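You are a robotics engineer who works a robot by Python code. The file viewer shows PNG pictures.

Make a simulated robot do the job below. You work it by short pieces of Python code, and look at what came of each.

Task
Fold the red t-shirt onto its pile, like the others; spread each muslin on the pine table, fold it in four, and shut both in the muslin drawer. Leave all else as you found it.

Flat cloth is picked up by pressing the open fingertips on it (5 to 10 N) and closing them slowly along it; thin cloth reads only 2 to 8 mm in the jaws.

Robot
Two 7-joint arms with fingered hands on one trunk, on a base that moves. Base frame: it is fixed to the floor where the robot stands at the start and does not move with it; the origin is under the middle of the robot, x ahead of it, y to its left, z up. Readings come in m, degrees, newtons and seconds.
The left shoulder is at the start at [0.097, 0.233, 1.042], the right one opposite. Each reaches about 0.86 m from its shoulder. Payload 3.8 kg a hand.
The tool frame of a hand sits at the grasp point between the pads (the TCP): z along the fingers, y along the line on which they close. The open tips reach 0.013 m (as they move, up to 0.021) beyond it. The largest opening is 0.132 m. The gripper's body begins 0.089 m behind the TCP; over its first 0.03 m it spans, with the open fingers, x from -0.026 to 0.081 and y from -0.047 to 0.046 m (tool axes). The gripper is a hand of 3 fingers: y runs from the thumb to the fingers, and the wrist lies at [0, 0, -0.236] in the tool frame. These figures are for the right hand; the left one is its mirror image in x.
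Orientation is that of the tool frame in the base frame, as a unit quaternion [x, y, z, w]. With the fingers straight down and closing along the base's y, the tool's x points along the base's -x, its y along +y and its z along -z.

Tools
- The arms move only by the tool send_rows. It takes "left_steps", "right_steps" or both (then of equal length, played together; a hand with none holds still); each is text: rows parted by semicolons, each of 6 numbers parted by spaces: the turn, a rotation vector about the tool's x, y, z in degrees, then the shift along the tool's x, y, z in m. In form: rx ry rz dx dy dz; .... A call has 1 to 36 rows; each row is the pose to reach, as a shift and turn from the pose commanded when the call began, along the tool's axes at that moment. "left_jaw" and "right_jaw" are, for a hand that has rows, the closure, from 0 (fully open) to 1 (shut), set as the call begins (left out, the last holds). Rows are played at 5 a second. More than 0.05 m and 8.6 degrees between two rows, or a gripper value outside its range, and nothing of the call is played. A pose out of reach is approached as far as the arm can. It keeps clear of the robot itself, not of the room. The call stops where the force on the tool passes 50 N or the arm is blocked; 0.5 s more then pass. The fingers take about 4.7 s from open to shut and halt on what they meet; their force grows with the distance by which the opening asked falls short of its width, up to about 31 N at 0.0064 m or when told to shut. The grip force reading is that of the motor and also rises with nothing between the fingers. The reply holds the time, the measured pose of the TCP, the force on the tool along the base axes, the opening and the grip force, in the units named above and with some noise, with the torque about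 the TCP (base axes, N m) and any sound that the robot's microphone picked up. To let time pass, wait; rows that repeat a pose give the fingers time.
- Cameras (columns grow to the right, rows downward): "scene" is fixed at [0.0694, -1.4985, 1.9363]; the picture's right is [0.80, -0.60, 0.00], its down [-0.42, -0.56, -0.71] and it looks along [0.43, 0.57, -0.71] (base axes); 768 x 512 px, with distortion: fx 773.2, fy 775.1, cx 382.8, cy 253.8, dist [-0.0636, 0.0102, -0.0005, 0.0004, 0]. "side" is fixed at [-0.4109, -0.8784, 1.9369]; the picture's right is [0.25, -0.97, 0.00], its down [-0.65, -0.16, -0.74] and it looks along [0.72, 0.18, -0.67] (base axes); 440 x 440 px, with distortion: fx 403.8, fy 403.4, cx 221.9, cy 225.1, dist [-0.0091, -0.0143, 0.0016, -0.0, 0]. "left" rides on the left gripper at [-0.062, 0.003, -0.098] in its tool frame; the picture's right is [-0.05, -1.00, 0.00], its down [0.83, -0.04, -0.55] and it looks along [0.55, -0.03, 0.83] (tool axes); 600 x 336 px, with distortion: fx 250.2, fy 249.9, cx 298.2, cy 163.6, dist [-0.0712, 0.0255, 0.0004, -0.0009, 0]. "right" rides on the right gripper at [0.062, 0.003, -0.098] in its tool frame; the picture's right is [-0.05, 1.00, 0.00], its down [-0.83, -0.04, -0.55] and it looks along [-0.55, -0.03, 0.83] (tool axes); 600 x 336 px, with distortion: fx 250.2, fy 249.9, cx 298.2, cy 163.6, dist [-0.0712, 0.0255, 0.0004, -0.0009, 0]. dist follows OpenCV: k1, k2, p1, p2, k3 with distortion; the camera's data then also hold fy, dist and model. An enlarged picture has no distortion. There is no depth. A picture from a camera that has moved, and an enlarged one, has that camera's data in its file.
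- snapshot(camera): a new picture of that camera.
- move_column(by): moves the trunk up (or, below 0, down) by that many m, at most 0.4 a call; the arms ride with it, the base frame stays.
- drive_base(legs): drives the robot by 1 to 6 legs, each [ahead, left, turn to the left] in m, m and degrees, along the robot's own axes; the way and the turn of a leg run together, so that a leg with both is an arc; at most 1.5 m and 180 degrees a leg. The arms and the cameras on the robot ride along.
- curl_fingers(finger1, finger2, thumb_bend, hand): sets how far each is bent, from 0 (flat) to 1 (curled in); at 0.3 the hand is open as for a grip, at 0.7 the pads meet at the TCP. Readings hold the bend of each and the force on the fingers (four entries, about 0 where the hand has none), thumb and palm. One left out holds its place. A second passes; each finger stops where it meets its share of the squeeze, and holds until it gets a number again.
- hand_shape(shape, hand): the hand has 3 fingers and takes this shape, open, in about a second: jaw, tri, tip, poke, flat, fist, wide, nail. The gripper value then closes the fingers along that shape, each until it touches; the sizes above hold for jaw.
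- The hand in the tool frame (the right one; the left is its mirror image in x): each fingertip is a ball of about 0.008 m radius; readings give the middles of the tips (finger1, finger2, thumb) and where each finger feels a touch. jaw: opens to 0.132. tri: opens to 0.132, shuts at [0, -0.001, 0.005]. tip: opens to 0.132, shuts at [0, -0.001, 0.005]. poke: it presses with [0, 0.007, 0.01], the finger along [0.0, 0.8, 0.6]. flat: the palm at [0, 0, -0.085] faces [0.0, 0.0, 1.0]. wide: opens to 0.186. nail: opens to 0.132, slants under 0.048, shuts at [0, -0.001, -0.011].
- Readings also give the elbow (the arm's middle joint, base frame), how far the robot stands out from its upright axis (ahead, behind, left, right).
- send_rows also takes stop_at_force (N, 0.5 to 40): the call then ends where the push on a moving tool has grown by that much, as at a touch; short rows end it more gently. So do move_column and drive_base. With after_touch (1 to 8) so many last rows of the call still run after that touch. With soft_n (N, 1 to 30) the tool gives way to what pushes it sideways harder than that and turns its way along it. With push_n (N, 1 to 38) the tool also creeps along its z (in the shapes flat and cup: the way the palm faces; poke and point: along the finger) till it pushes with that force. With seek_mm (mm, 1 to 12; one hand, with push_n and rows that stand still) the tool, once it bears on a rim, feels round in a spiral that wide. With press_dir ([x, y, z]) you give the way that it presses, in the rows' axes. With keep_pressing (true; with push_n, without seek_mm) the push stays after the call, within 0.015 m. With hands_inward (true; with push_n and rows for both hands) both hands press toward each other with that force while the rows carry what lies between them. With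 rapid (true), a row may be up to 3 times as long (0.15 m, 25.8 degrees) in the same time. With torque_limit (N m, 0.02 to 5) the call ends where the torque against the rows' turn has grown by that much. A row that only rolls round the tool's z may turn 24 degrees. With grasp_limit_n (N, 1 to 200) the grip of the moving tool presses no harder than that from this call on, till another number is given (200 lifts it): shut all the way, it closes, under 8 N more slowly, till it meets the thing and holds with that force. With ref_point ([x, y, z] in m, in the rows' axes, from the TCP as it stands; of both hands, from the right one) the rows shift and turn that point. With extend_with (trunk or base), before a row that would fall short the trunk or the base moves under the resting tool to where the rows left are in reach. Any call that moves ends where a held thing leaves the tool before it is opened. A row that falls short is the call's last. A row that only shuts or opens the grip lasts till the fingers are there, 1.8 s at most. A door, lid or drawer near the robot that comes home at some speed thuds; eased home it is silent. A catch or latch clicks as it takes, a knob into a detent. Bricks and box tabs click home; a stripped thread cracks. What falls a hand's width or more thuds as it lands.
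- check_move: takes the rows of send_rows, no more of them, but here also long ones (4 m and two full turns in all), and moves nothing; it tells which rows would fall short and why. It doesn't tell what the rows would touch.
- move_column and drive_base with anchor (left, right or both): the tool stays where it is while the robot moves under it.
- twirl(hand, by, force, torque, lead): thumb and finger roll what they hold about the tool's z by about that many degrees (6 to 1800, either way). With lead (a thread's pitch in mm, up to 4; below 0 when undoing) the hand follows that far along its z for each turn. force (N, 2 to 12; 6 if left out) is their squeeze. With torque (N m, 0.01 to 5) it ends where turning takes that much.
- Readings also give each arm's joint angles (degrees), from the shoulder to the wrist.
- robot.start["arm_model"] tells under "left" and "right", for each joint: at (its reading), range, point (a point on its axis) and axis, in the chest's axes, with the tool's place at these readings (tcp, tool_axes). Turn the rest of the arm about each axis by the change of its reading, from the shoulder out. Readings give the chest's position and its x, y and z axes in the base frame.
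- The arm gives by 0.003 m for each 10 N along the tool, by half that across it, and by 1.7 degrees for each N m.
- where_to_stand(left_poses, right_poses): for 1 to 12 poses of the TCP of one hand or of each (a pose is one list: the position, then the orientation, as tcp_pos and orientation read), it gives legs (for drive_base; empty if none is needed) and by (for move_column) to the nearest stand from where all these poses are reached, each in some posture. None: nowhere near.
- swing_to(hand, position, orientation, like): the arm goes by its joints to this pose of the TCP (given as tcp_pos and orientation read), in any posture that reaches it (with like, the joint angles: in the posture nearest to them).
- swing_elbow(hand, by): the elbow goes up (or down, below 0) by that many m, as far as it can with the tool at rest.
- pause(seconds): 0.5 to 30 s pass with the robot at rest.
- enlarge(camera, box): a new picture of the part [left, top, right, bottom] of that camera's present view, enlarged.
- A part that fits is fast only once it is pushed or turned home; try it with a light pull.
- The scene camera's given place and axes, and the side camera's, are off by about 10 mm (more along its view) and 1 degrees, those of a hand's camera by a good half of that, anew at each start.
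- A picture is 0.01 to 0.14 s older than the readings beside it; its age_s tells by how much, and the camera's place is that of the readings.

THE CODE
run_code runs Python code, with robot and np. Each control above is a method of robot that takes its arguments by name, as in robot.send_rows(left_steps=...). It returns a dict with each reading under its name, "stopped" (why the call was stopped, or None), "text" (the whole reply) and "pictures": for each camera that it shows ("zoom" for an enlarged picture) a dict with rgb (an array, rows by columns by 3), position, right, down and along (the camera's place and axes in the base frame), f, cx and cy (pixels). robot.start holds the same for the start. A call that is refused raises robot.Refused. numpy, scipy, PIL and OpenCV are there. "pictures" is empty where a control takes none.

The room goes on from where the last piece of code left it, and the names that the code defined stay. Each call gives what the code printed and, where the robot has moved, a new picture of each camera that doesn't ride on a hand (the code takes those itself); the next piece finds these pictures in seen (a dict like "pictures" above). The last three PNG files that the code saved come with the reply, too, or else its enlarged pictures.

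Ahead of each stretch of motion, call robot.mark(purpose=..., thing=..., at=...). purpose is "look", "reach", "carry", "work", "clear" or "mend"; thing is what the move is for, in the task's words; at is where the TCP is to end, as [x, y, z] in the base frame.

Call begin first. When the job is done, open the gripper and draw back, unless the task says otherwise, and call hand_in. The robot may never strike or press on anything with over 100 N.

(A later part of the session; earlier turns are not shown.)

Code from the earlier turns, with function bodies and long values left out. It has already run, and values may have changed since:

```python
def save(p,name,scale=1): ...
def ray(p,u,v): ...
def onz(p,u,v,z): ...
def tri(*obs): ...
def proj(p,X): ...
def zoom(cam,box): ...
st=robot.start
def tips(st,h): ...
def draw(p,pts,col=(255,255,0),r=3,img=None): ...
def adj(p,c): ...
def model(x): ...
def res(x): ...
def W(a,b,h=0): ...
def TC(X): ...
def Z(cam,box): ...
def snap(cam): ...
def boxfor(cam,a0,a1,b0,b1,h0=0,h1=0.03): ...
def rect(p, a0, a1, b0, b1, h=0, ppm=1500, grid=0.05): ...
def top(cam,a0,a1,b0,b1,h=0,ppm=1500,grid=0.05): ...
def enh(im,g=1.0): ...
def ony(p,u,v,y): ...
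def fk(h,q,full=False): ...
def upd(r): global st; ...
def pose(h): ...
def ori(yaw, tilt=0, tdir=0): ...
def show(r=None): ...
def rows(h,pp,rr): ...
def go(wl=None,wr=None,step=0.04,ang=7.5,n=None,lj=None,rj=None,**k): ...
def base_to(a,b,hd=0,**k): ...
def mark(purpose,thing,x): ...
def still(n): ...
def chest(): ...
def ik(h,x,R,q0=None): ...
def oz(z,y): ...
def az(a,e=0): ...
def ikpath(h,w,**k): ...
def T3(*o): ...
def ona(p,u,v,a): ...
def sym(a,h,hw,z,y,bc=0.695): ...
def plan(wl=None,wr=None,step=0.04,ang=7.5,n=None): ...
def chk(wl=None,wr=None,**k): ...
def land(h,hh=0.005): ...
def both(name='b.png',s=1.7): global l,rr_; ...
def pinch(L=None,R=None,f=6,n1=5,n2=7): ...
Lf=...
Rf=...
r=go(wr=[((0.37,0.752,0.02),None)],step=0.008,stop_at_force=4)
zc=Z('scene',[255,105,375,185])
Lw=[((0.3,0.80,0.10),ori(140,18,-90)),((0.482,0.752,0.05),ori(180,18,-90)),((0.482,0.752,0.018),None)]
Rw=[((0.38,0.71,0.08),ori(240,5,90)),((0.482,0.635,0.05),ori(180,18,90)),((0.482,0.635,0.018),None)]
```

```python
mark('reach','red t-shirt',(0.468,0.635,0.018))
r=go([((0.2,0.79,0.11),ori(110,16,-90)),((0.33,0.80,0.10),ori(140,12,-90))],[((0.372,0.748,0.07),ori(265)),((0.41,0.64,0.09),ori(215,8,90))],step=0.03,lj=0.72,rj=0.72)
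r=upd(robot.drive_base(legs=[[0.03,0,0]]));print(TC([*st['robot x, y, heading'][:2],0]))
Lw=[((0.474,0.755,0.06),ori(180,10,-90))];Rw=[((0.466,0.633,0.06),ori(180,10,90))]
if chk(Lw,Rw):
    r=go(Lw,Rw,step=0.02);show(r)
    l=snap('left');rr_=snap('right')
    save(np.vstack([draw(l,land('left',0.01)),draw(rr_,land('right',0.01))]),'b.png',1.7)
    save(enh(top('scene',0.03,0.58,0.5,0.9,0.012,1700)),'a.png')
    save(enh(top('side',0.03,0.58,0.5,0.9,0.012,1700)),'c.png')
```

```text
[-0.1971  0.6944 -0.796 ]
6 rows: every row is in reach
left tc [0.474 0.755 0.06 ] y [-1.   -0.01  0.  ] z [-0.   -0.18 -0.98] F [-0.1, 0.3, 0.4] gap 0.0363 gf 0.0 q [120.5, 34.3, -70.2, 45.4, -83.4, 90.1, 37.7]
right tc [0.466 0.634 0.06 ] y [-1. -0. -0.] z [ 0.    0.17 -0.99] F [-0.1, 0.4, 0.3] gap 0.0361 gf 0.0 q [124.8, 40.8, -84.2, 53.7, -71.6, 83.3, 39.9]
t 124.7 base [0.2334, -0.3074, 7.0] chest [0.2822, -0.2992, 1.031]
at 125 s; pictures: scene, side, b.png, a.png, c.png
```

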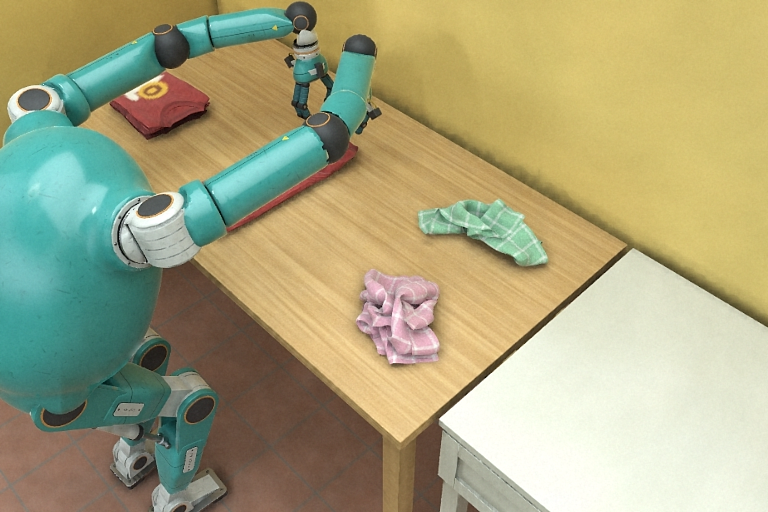

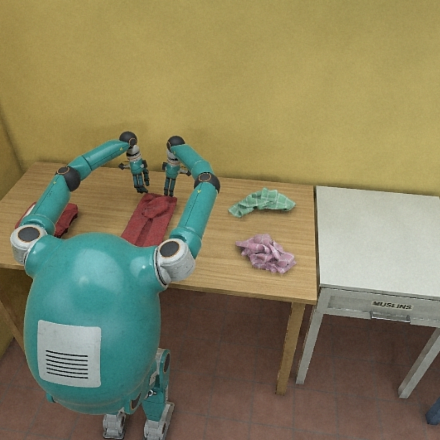

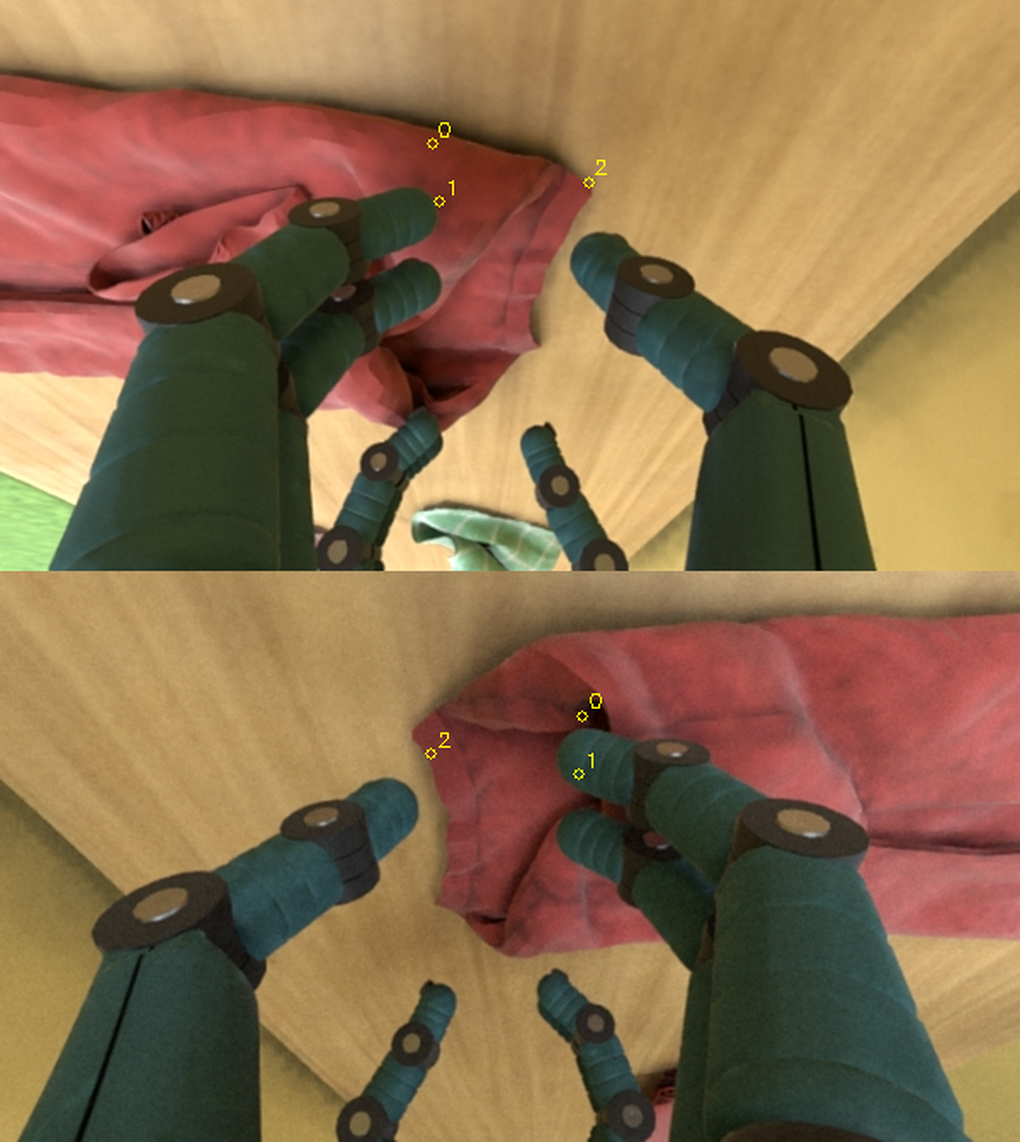

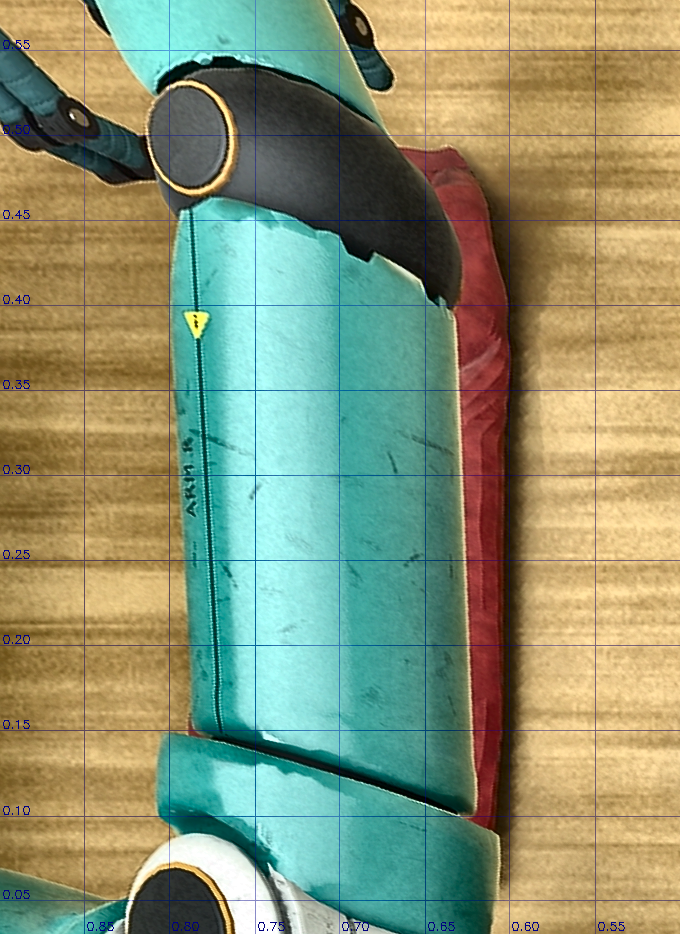

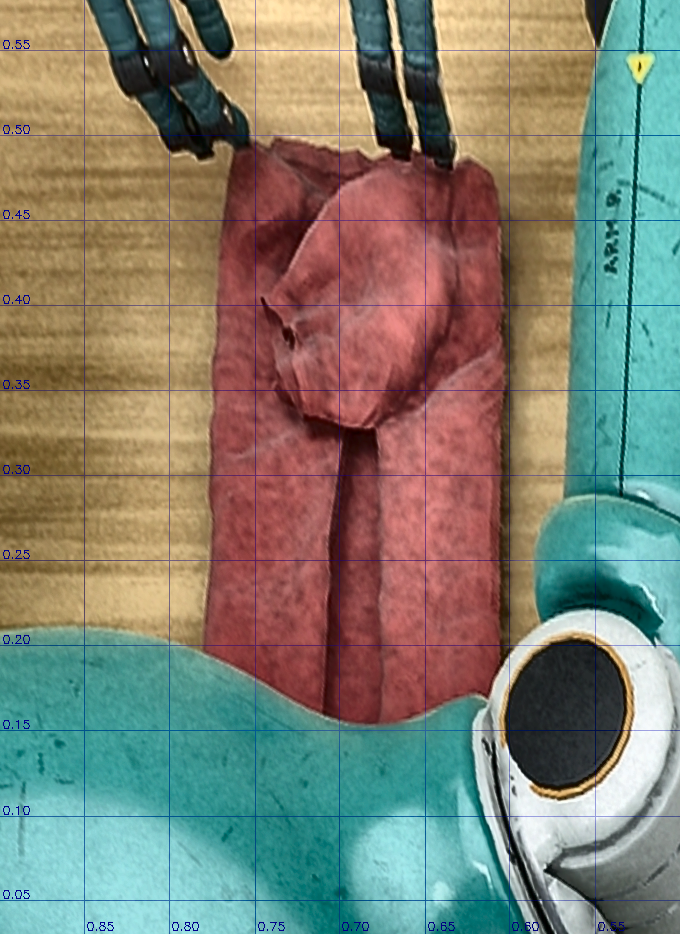

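```python
save(np.hstack([enh(rect(l,0.36,0.54,0.58,0.82,0.012,2500,0.02)),enh(rect(rr_,0.36,0.54,0.58,0.82,0.012,2500,0.02))]),'b.png')
for n,a,b in[('Lcollar',(593,185),(438,903-571)),('Rcollar',(540,347),(413,735-571)),('Lfold',(548,158),(505,955-571))]:
    print(n,T3((l,*a,1.7),(rr_,*b,1.7)))
print(T3((l,430,428,1.7),(rr_,525,645-571,1.7)))
```

```text
Lcollar (array([ 0.5093,  0.7419, -0.0086]), [0.0004, 0.0004])
Rcollar (array([ 0.5003,  0.6344, -0.0051]), [0.0017, 0.0017])
Lfold (array([0.4792, 0.7647, 0.0135]), [0.0066, 0.0066])
(array([0.4475, 0.5938, 0.0272]), [0.0111, 0.0111])
at 125 s; pictures: b.png
```

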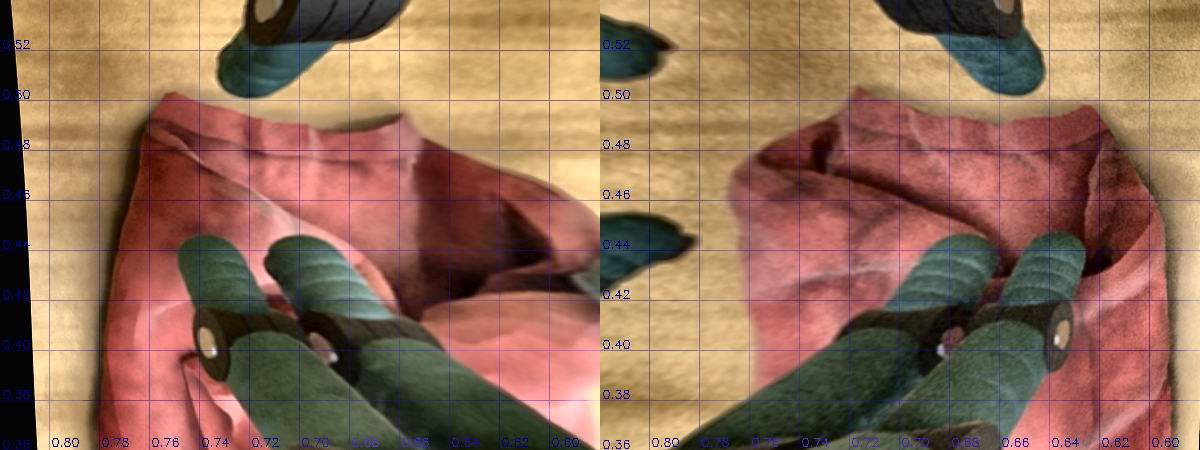

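```python
mark('reach','red t-shirt',(0.489,0.748,0.018))
Lw=[((0.488,0.748,0.04),ori(180,7,-90))];Rw=[((0.482,0.628,0.04),ori(180,7,90))]
if chk(Lw+[((0.488,0.747,0.016),None)],Rw+[((0.482,0.629,0.016),None)]):
    r=go(Lw,Rw,step=0.012)
    pinch(((0.488,0.747,0.025),None),((0.482,0.629,0.025),None),n1=6,n2=8)
    both()
    save(enh(top('side',0.03,0.58,0.5,0.9,0.012,1700)),'c.png')
```

```text
2 rows: every row is in reach
pressed [(array([0.488, 0.746, 0.019]), [-0.7, 1.0, 5.7]), (array([0.482, 0.631, 0.017]), [-0.6, -0.4, 4.9])]
left tc [0.487 0.745 0.019] y [-1.  0. -0.] z [ 0.   -0.12 -0.99] F [-0.2, -0.6, 6.5] gap 0.0 gf 31.0 q [119.6, 26.8, -72.7, 34.2, -85.9, 87.7, 32.5]
right tc [0.482 0.632 0.01 ] y [-1. -0.  0.] z [-0.    0.13 -0.99] F [-1.8, -0.5, 5.1] gap 0.0 gf 31.1 q [121.4, 34.3, -85.9, 43.5, -73.8, 81.9, 34.9]
t 133.2 base [0.2334, -0.3074, 7.0] chest [0.2811, -0.2996, 1.0312]
[[-0.0118, 0.0105, 0.0048], [0.0125, -0.0022, 0.0021], [0.0006, 0.0024, 0.0011]] [[0.0123, -0.0049, -0.001], [-0.0123, -0.0068, 0.001], [-0.0002, 0.0125, -0.0034]]
at 133 s; pictures: scene, side, b.png, c.png
```

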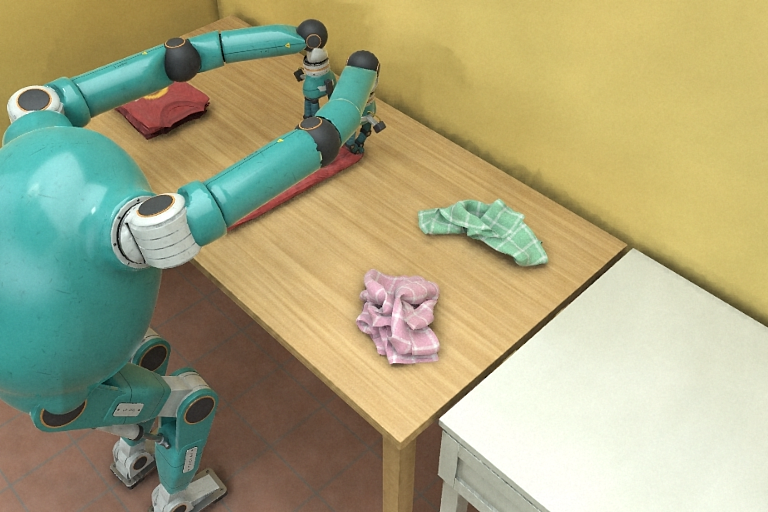

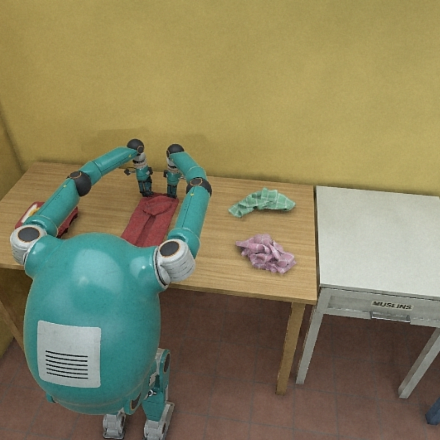

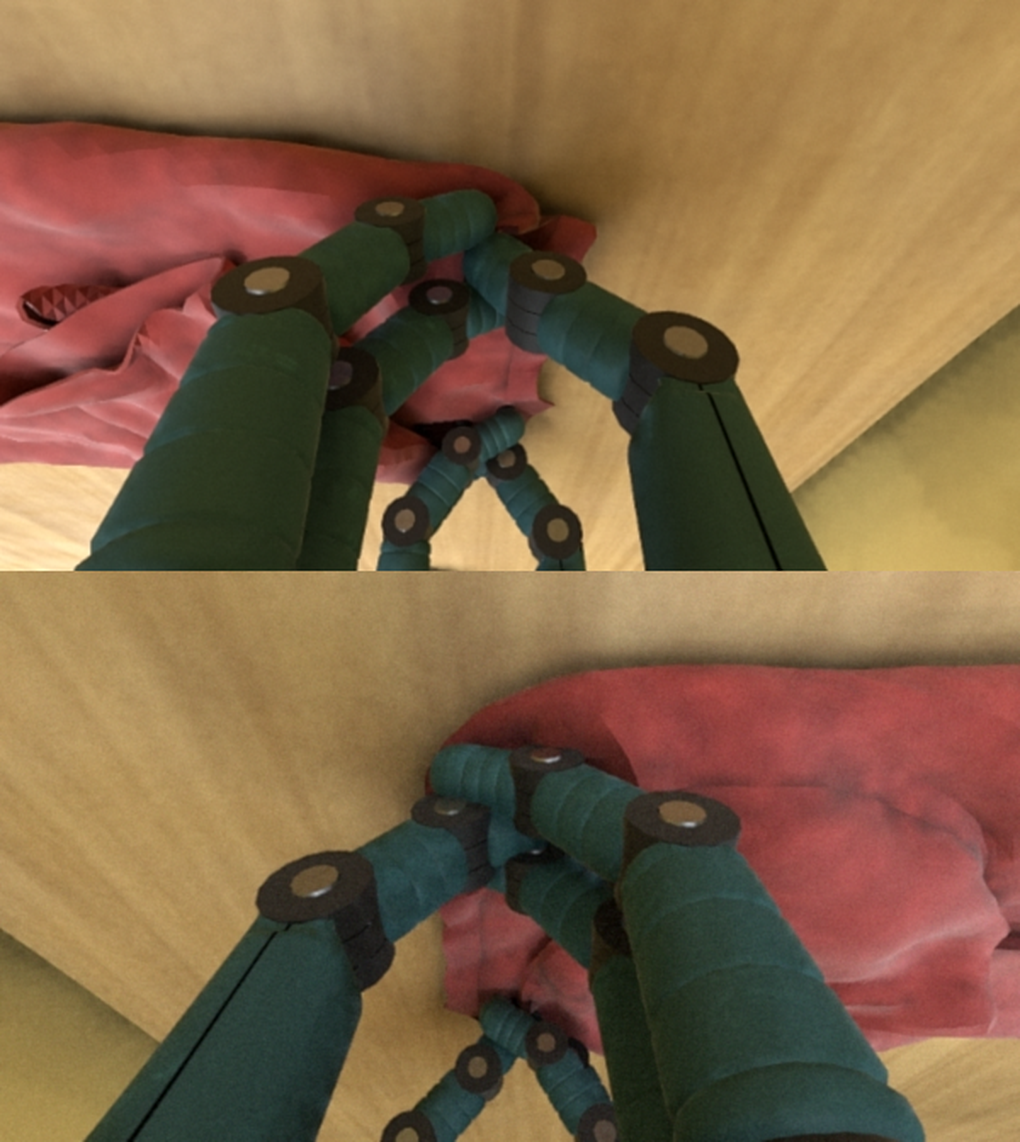

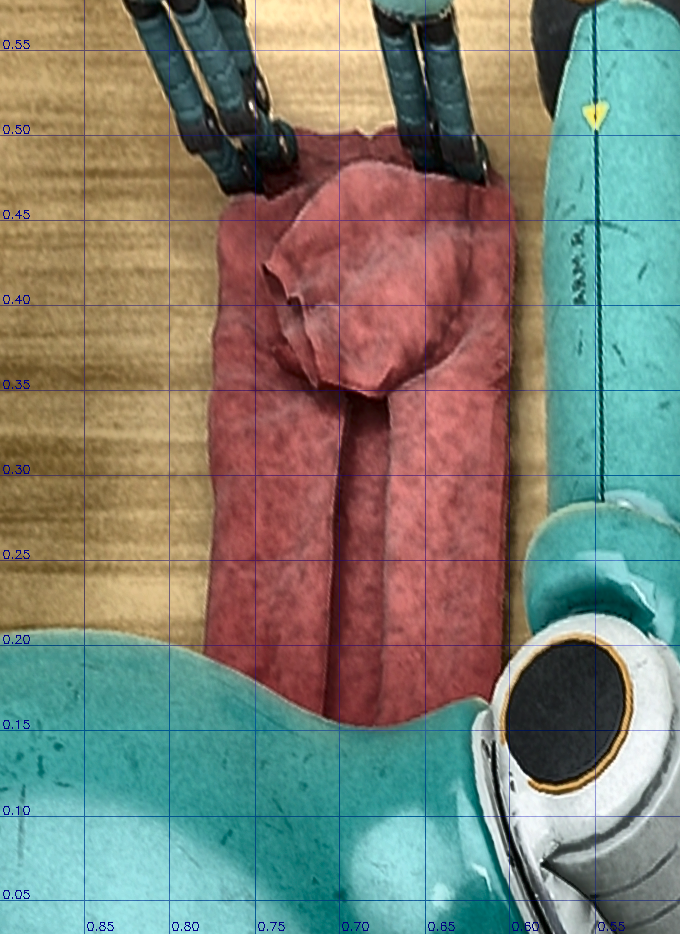

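```python
mark('work','red t-shirt',(0.10,0.745,0.035))
r=go([((0.483,0.745,0.05),None)],[((0.478,0.632,0.045),None)],step=0.01);show(r);print(st['left_fingertips'],st['right_fingertips'])
both()
zs=Z('side',[125,160,195,230]);save(enh(zs['rgb']),'c.png',2)
```

```text
left tc [0.484 0.745 0.047] y [-1.  0. -0.] z [ 0.   -0.12 -0.99] F [-0.2, 0.1, 0.0] gap 0.0 gf 31.1 q [121.8, 28.2, -72.2, 36.0, -85.2, 90.1, 33.8]
right tc [0.479 0.632 0.042] y [-1. -0.  0.] z [-0.    0.13 -0.99] F [-0.4, 0.0, 0.2] gap 0.0 gf 31.2 q [124.0, 36.0, -85.2, 45.5, -73.1, 84.6, 36.2]
t 134.6 base [0.2334, -0.3074, 7.0] chest [0.2823, -0.2995, 1.031]
[[-0.0119, 0.0099, 0.005], [0.0125, -0.0022, 0.0021], [0.0006, 0.0024, 0.0011]] [[0.0123, -0.0049, -0.001], [-0.0123, -0.0068, 0.001], [-0.0002, 0.0125, -0.0034]]
at 135 s; pictures: scene, side, b.png, c.png
```

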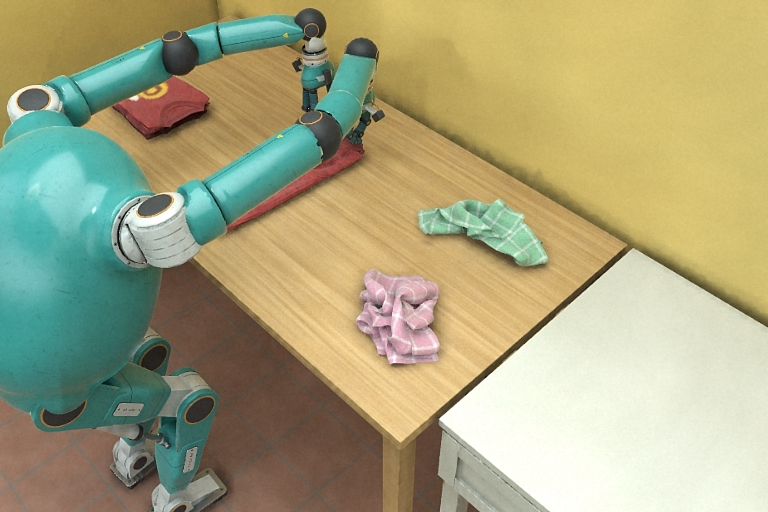

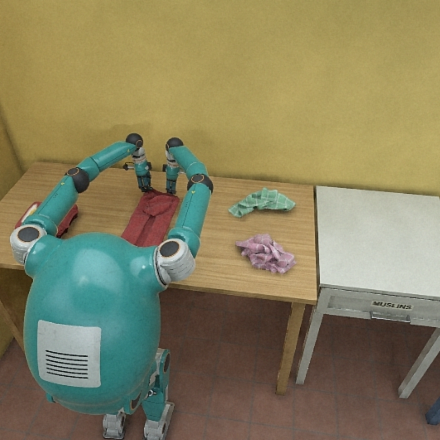

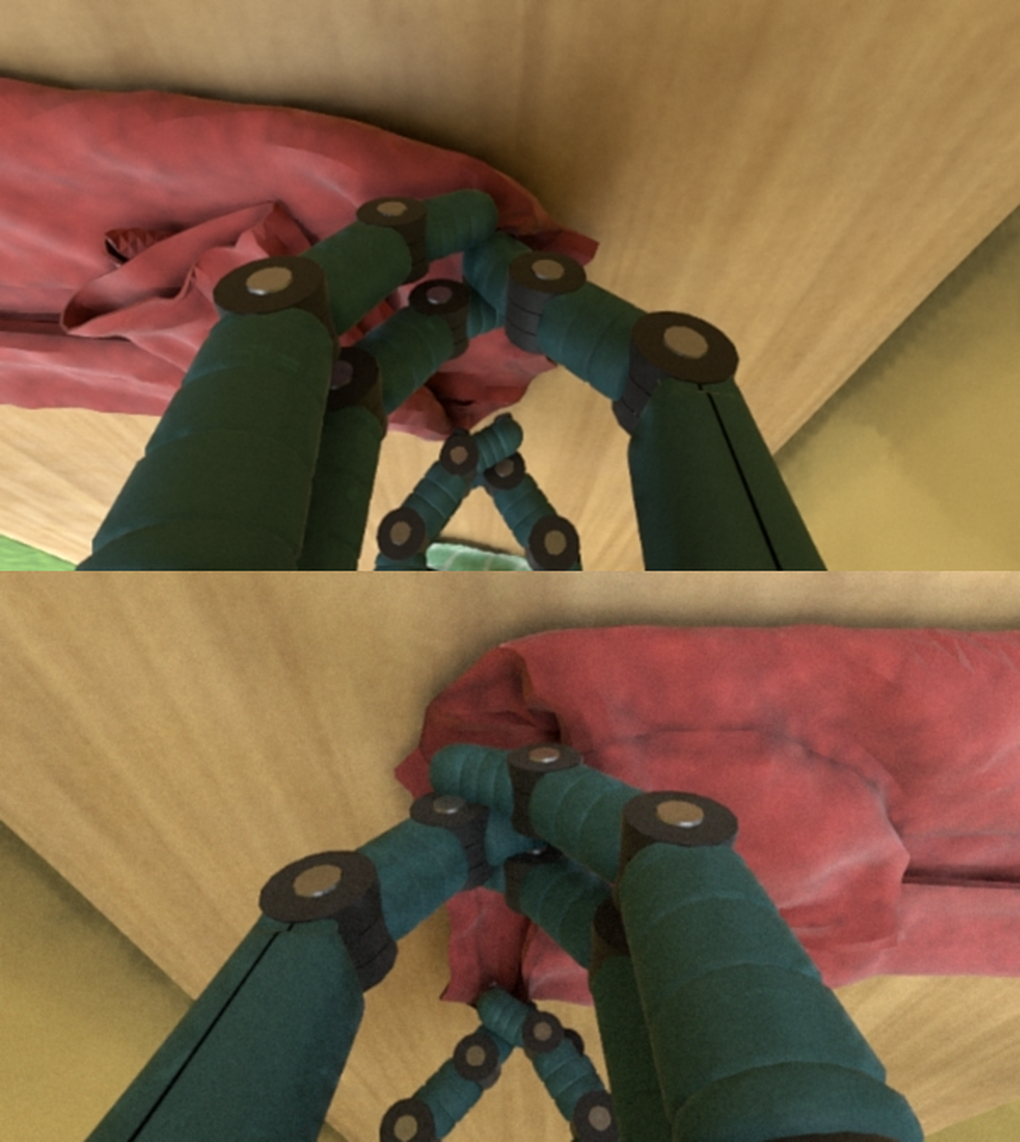

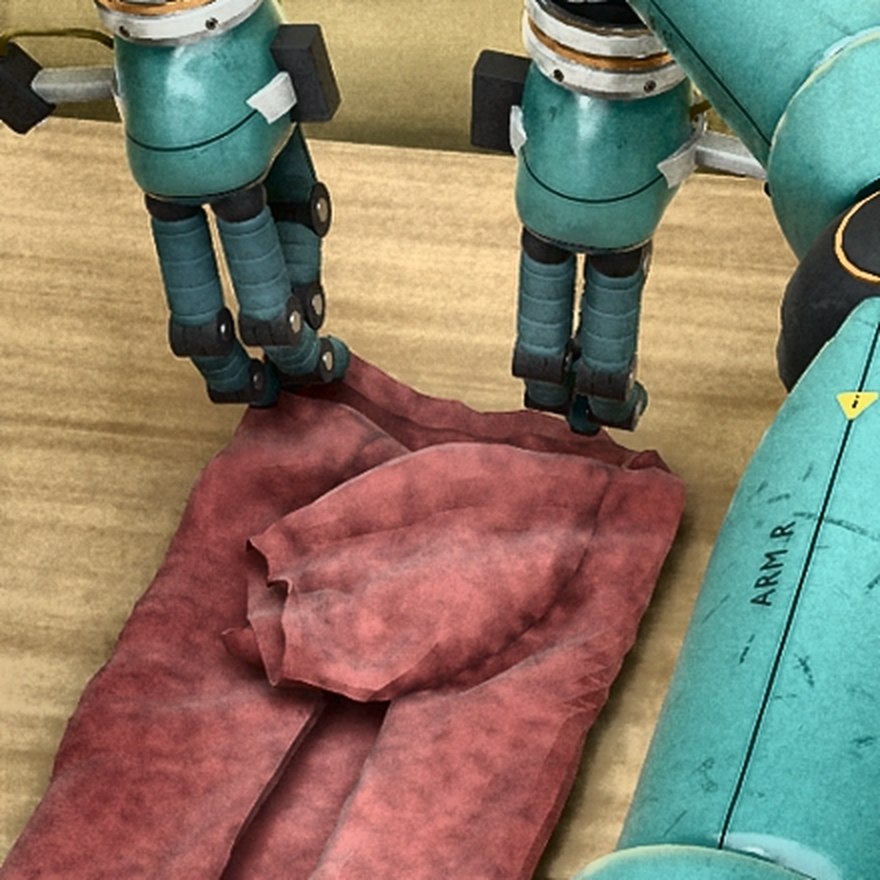

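```python
mark('mend','red t-shirt',(0.475,0.632,0.018))
r=go(wr=[((0.478,0.632,0.046),ori(180,1,90))],n=8,rj=0.74);show(r);print(st['right_fingertips'])
rr_=snap('right');l=snap('left')
save(draw(rr_,land('right',0.008)),'a.png',1.7)
save(np.hstack([enh(rect(l,0.38,0.56,0.56,0.80,0.004,2500,0.02)),enh(rect(rr_,0.38,0.56,0.56,0.80,0.004,2500,0.02))]),'b.png')
```

```text
left tc [0.484 0.745 0.047] y [-1.  0. -0.] z [ 0.   -0.12 -0.99] F [-0.2, 0.1, -0.1] gap 0.0 gf 31.3 q [121.7, 28.2, -72.2, 36.0, -85.3, 90.1, 33.8]
right tc [0.478 0.633 0.046] y [-1.  0. -0.] z [ 0.    0.02 -1.  ] F [-0.2, 0.0, -0.1] gap 0.0352 gf 0.0 q [126.2, 32.0, -88.0, 41.9, -75.7, 88.0, 37.3]
t 137.3 base [0.2334, -0.3074, 7.0] chest [0.2822, -0.2994, 1.031]
[[0.0117, 0.0247, 0.0051], [-0.0122, 0.0256, 0.0054], [0.0009, -0.0264, 0.0037]]
at 137 s; pictures: scene, side, a.png, b.png
```

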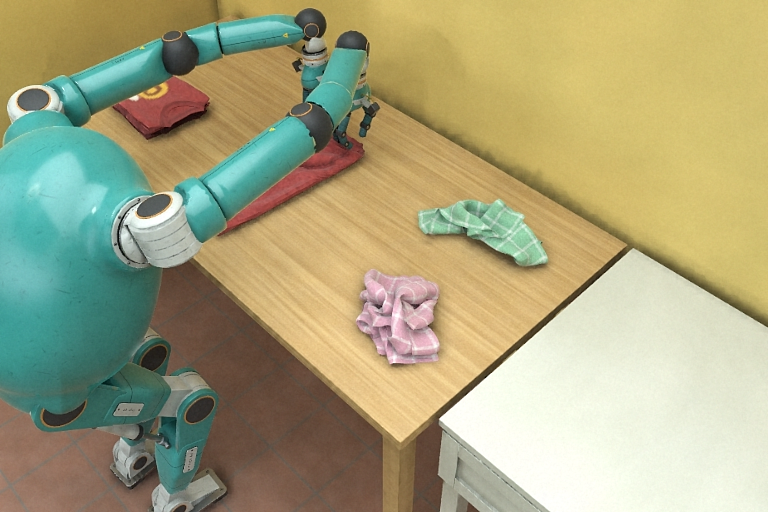

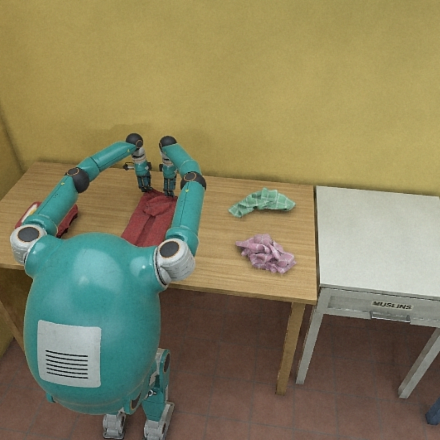

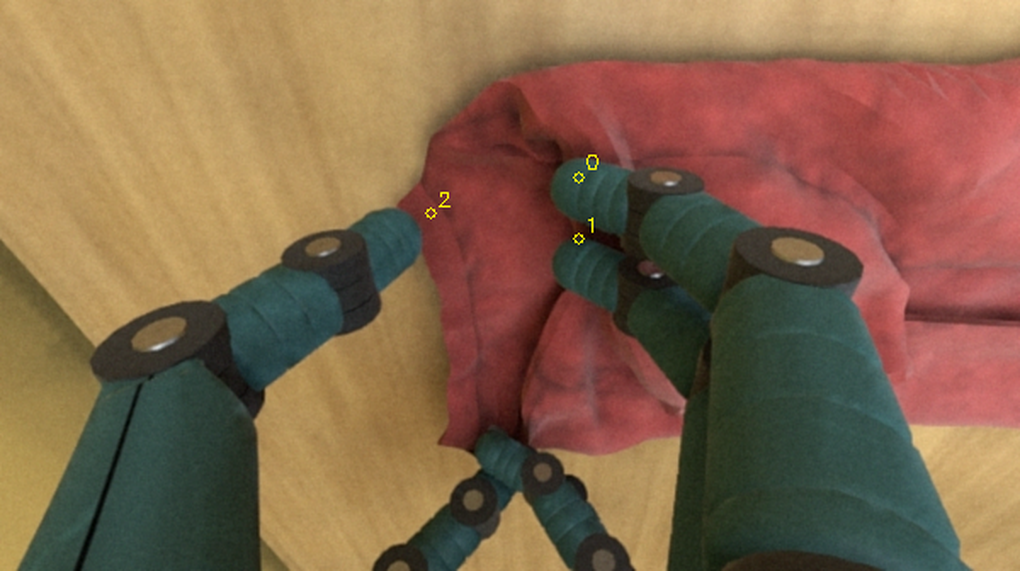

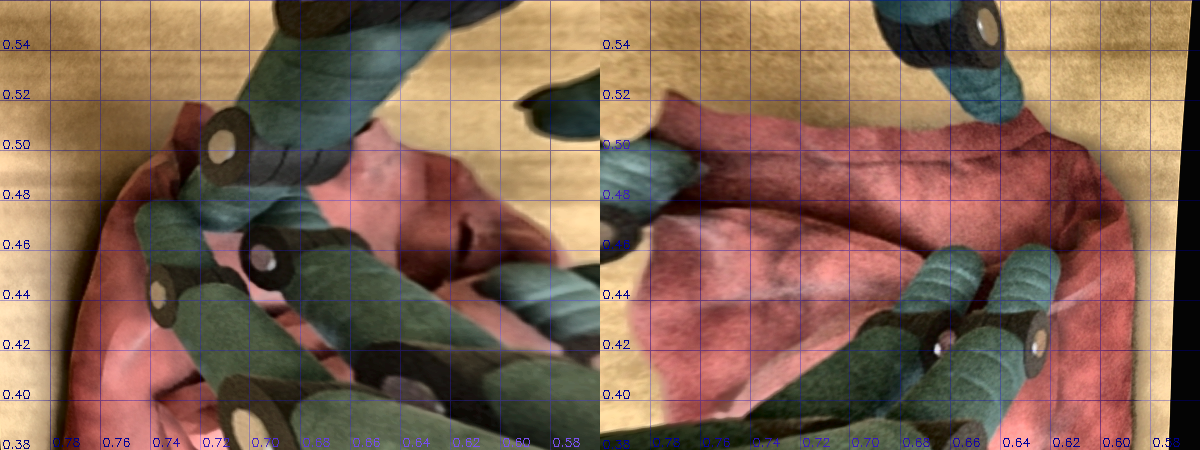

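```python
pinch(None,((0.473,0.627,0.026),ori(180)),f=7,n1=6,n2=8)
both()
```

```text
pressed [(array([0.471, 0.627, 0.017]), [-1.8, -0.1, 4.7])]
left tc [0.484 0.745 0.047] y [-1.  0. -0.] z [ 0.   -0.12 -0.99] F [-0.2, 0.1, 0.0] gap 0.0 gf 31.3 q [121.7, 28.2, -72.2, 36.0, -85.3, 90.1, 33.8]
right tc [0.472 0.627 0.014] y [-1.  0.  0.] z [-0. -0. -1.] F [-1.7, 0.3, 6.7] gap 0.0009 gf 31.0 q [123.6, 33.0, -88.9, 45.7, -77.0, 85.4, 39.3]
t 143.1 base [0.2334, -0.3074, 7.0] chest [0.2815, -0.2993, 1.031]
[[-0.0119, 0.0099, 0.005], [0.0125, -0.0022, 0.0021], [0.0006, 0.0024, 0.0011]] [[0.0112, 0.0032, 0.0021], [-0.0117, -0.0006, 0.0012], [0.0003, 0.0009, -0.0018]]
at 143 s; pictures: scene, side, b.png
```

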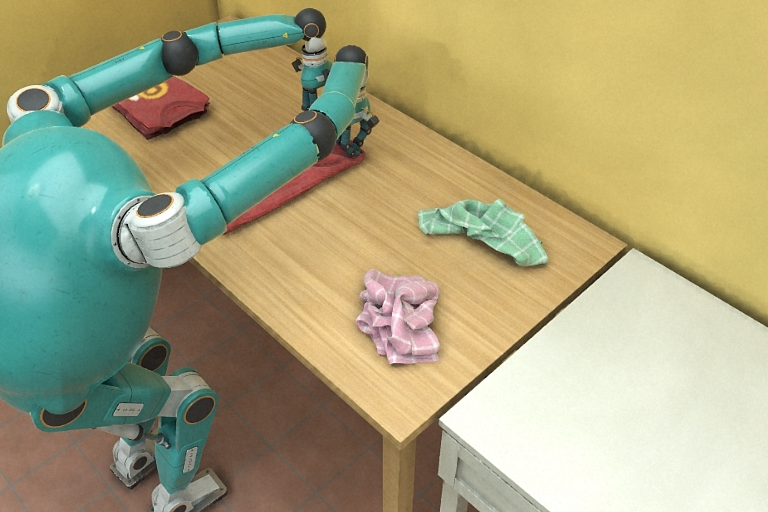

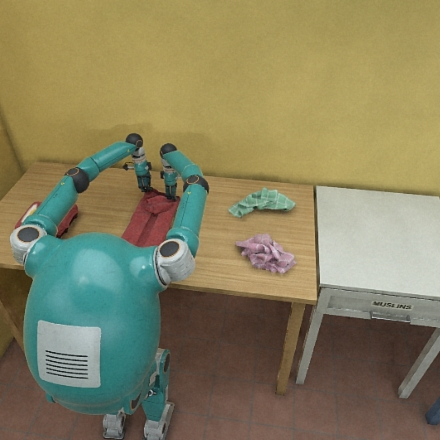

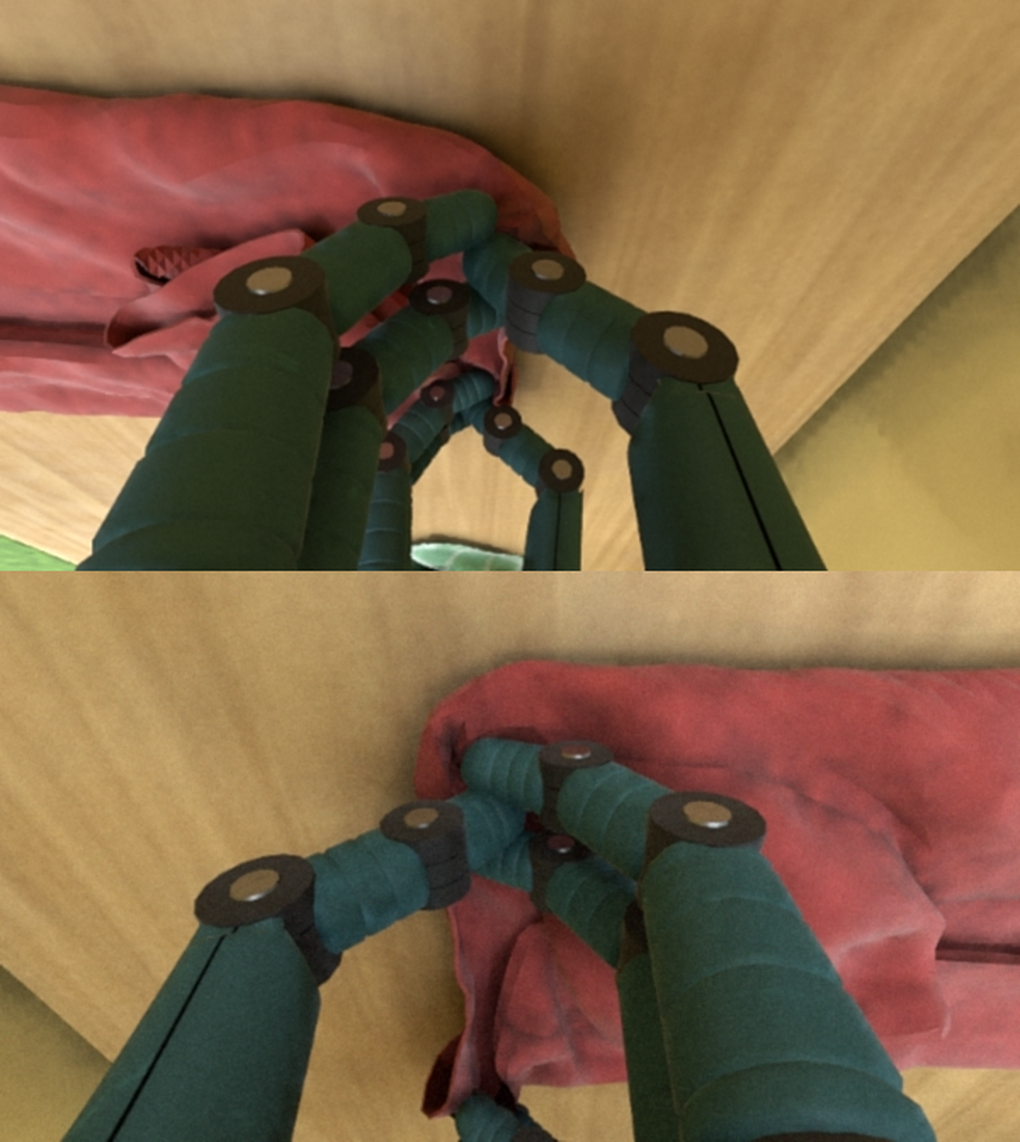

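```python
mark('work','red t-shirt',(0.12,0.745,0.035))
r=go([((0.462,0.745,0.075),None)],[((0.452,0.627,0.072),ori(180,6,90))],step=0.014);show(r);print(st['left_fingertips'],st['right_fingertips'])
both()
zs=Z('side',[115,160,205,250]);save(enh(zs['rgb']),'c.png',2)
save(enh(top('scene',0.0,0.55,0.5,0.9,0.008,1700)),'a.png')
```

```text
left tc [0.462 0.746 0.075] y [-1.  0. -0.] z [ 0.   -0.12 -0.99] F [-0.1, 0.0, 0.0] gap 0.0 gf 30.9 q [122.6, 34.2, -71.3, 48.7, -84.2, 92.1, 41.3]
right tc [0.452 0.626 0.069] y [-1.  0. -0.] z [ 0.    0.11 -0.99] F [-0.2, -0.2, -0.1] gap 0.0 gf 30.9 q [126.2, 42.3, -84.8, 58.3, -73.5, 85.8, 43.6]
t 144.6 base [0.2334, -0.3074, 7.0] chest [0.2821, -0.2993, 1.031]
[[-0.0119, 0.0099, 0.005], [0.0125, -0.0022, 0.0021], [0.0006, 0.0024, 0.0011]] [[0.0112, -0.001, 0.0021], [-0.0117, -0.0006, 0.0012], [-0.0001, 0.0017, -0.0007]]
at 146 s; pictures: scene, side, b.png, c.png, a.png
```

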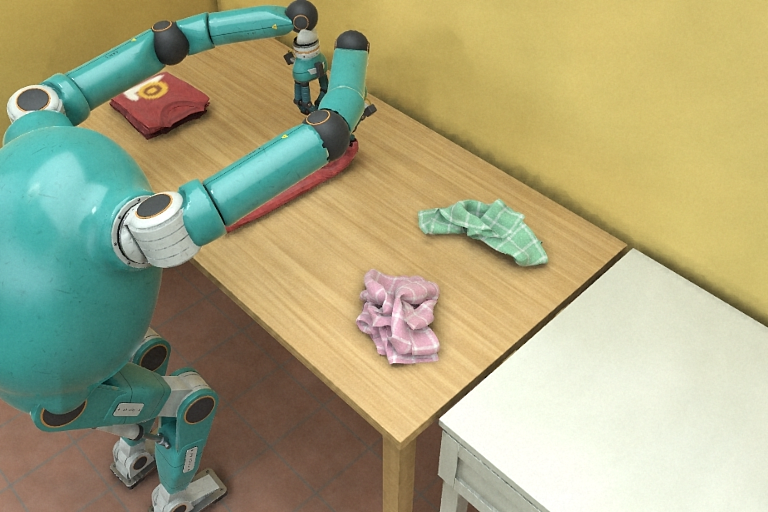

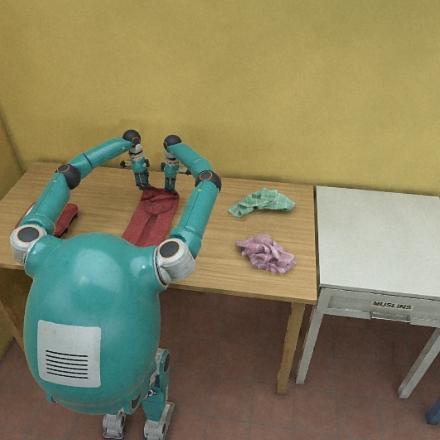

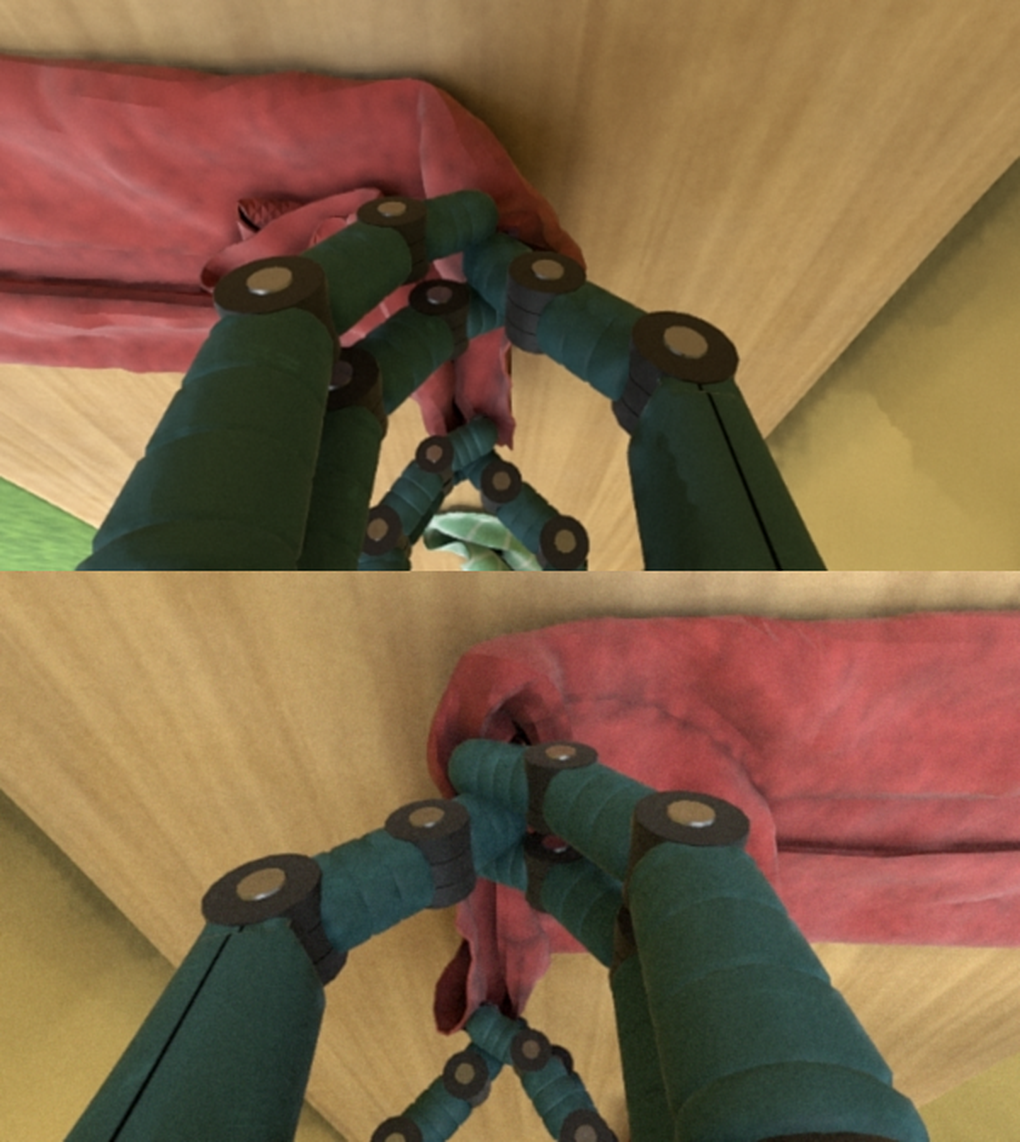

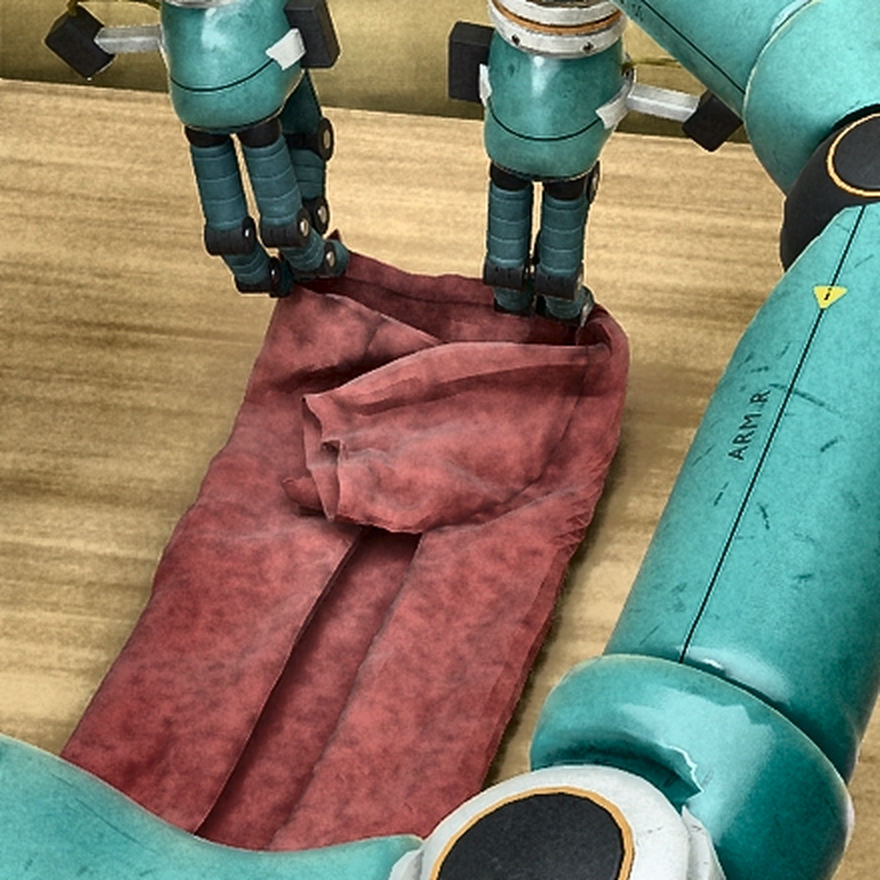

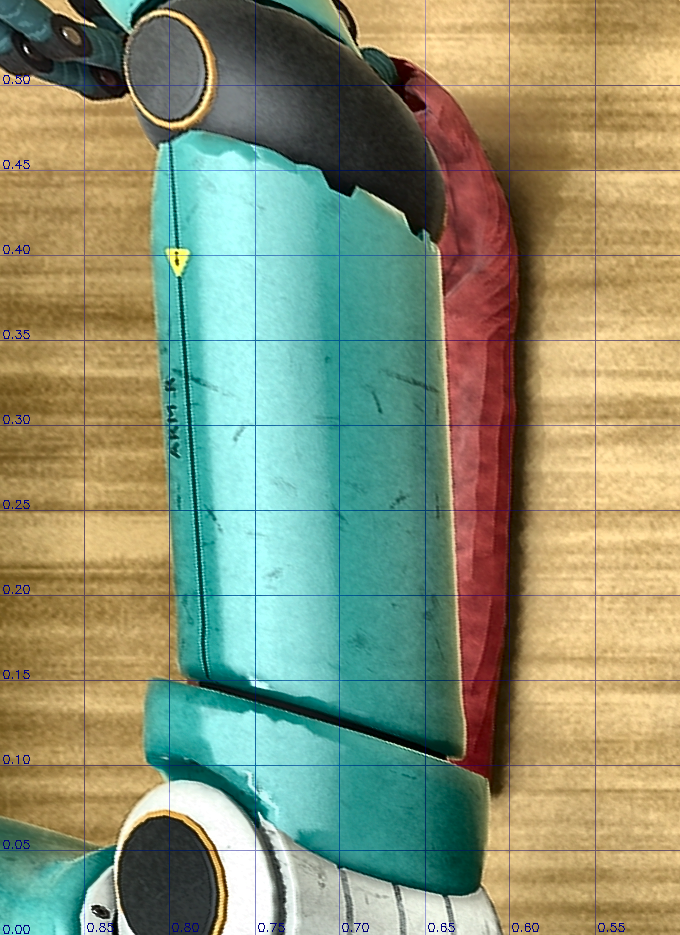

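```python
def half(te,ti):
    Lf=[((0.40,0.747,0.135),oz([0.0,-0.13,-1],[-1,0,0])),((0.30,0.751,0.17),oz([0.1,-0.15,-1],[-1,0,0])),((0.19,0.755,0.135),oz([te,-ti,-1],[-1,0,0])),((0.125,0.758,0.075),oz([te,-ti,-1],[-1,0,0])),((0.103,0.759,0.042),oz([te,-ti,-1],[-1,0,0]))]
    Rf=[((0.395,0.628,0.13),oz([0.0,0.13,-1],[-1,0,0])),((0.30,0.632,0.165),oz([0.1,0.15,-1],[-1,0,0])),((0.195,0.636,0.13),oz([te,ti,-1],[-1,0,0])),((0.132,0.639,0.072),oz([te,ti,-1],[-1,0,0])),((0.11,0.64,0.04),oz([te,ti,-1],[-1,0,0]))]
    return Lf,Rf
for te in(0.15,0.05,-0.05,-0.15):
    Lf,Rf=half(te,0.15)
    if chk(Lf,Rf):
        print(te)
        r=go(Lf,Rf,step=0.022,ang=4);show(r)
        both()
        save(enh(top('scene',0.0,0.4,0.5,0.9,0.015,1700)),'a.png')
        save(enh(top('side',0.0,0.4,0.5,0.9,0.015,1700)),'c.png')
        break
```

```text
11 rows: left hand would fall short: row 11 (row 11: joint 4, 6 at its end (1 is at the shoulder); short by 0.035 m and 0.0 degrees; the last pose is in reach with the trunk moved by 0.1 m; with extend_with the robot looks for a place from which the rows are in reach)
right hand would fall short: row 11 (row 11: joint 4, 6 at its end (1 is at the shoulder); short by 0.03 m and 0.0 degrees; the last pose is in reach with the trunk moved by 0.1 m; with extend_with the robot looks for a place from which the rows are in reach)
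11 rows: left hand would fall short: row 11 (row 11: joint 4, 6 at its end (1 is at the shoulder); short by 0.005 m and 0.0 degrees; the last pose is in reach with the trunk moved by -0.05 m; with extend_with the robot looks for a place from which the rows are in reach)
11 rows: every row is in reach
-0.05
STOPPED stopped in row 3 (right hand): the held thing left the tool; the commanded pose is now the measured one
STOPPED stopped in row 3 (right hand): the held thing left the tool; the commanded pose is now the measured one
left tc [0.42  0.746 0.12 ] y [-1.    0.   -0.01] z [ 0.01 -0.12 -0.99] F [0.2, 0.0, -0.1] gap 0.0 gf 30.6 q [124.5, 41.4, -69.1, 64.5, -81.6, 95.5, 51.5]
right tc [0.414 0.627 0.115] y [-1.   -0.01 -0.  ] z [ 0.    0.13 -0.99] F [-0.3, 0.0, 0.2] gap 0.0 gf 22.3 q [129.7, 49.0, -82.7, 71.0, -71.5, 87.7, 50.8]
t 148.7 base [0.2334, -0.3074, 7.0] chest [0.2824, -0.2996, 1.0312]
at 150 s; pictures: scene, side, b.png, a.png, c.png
```

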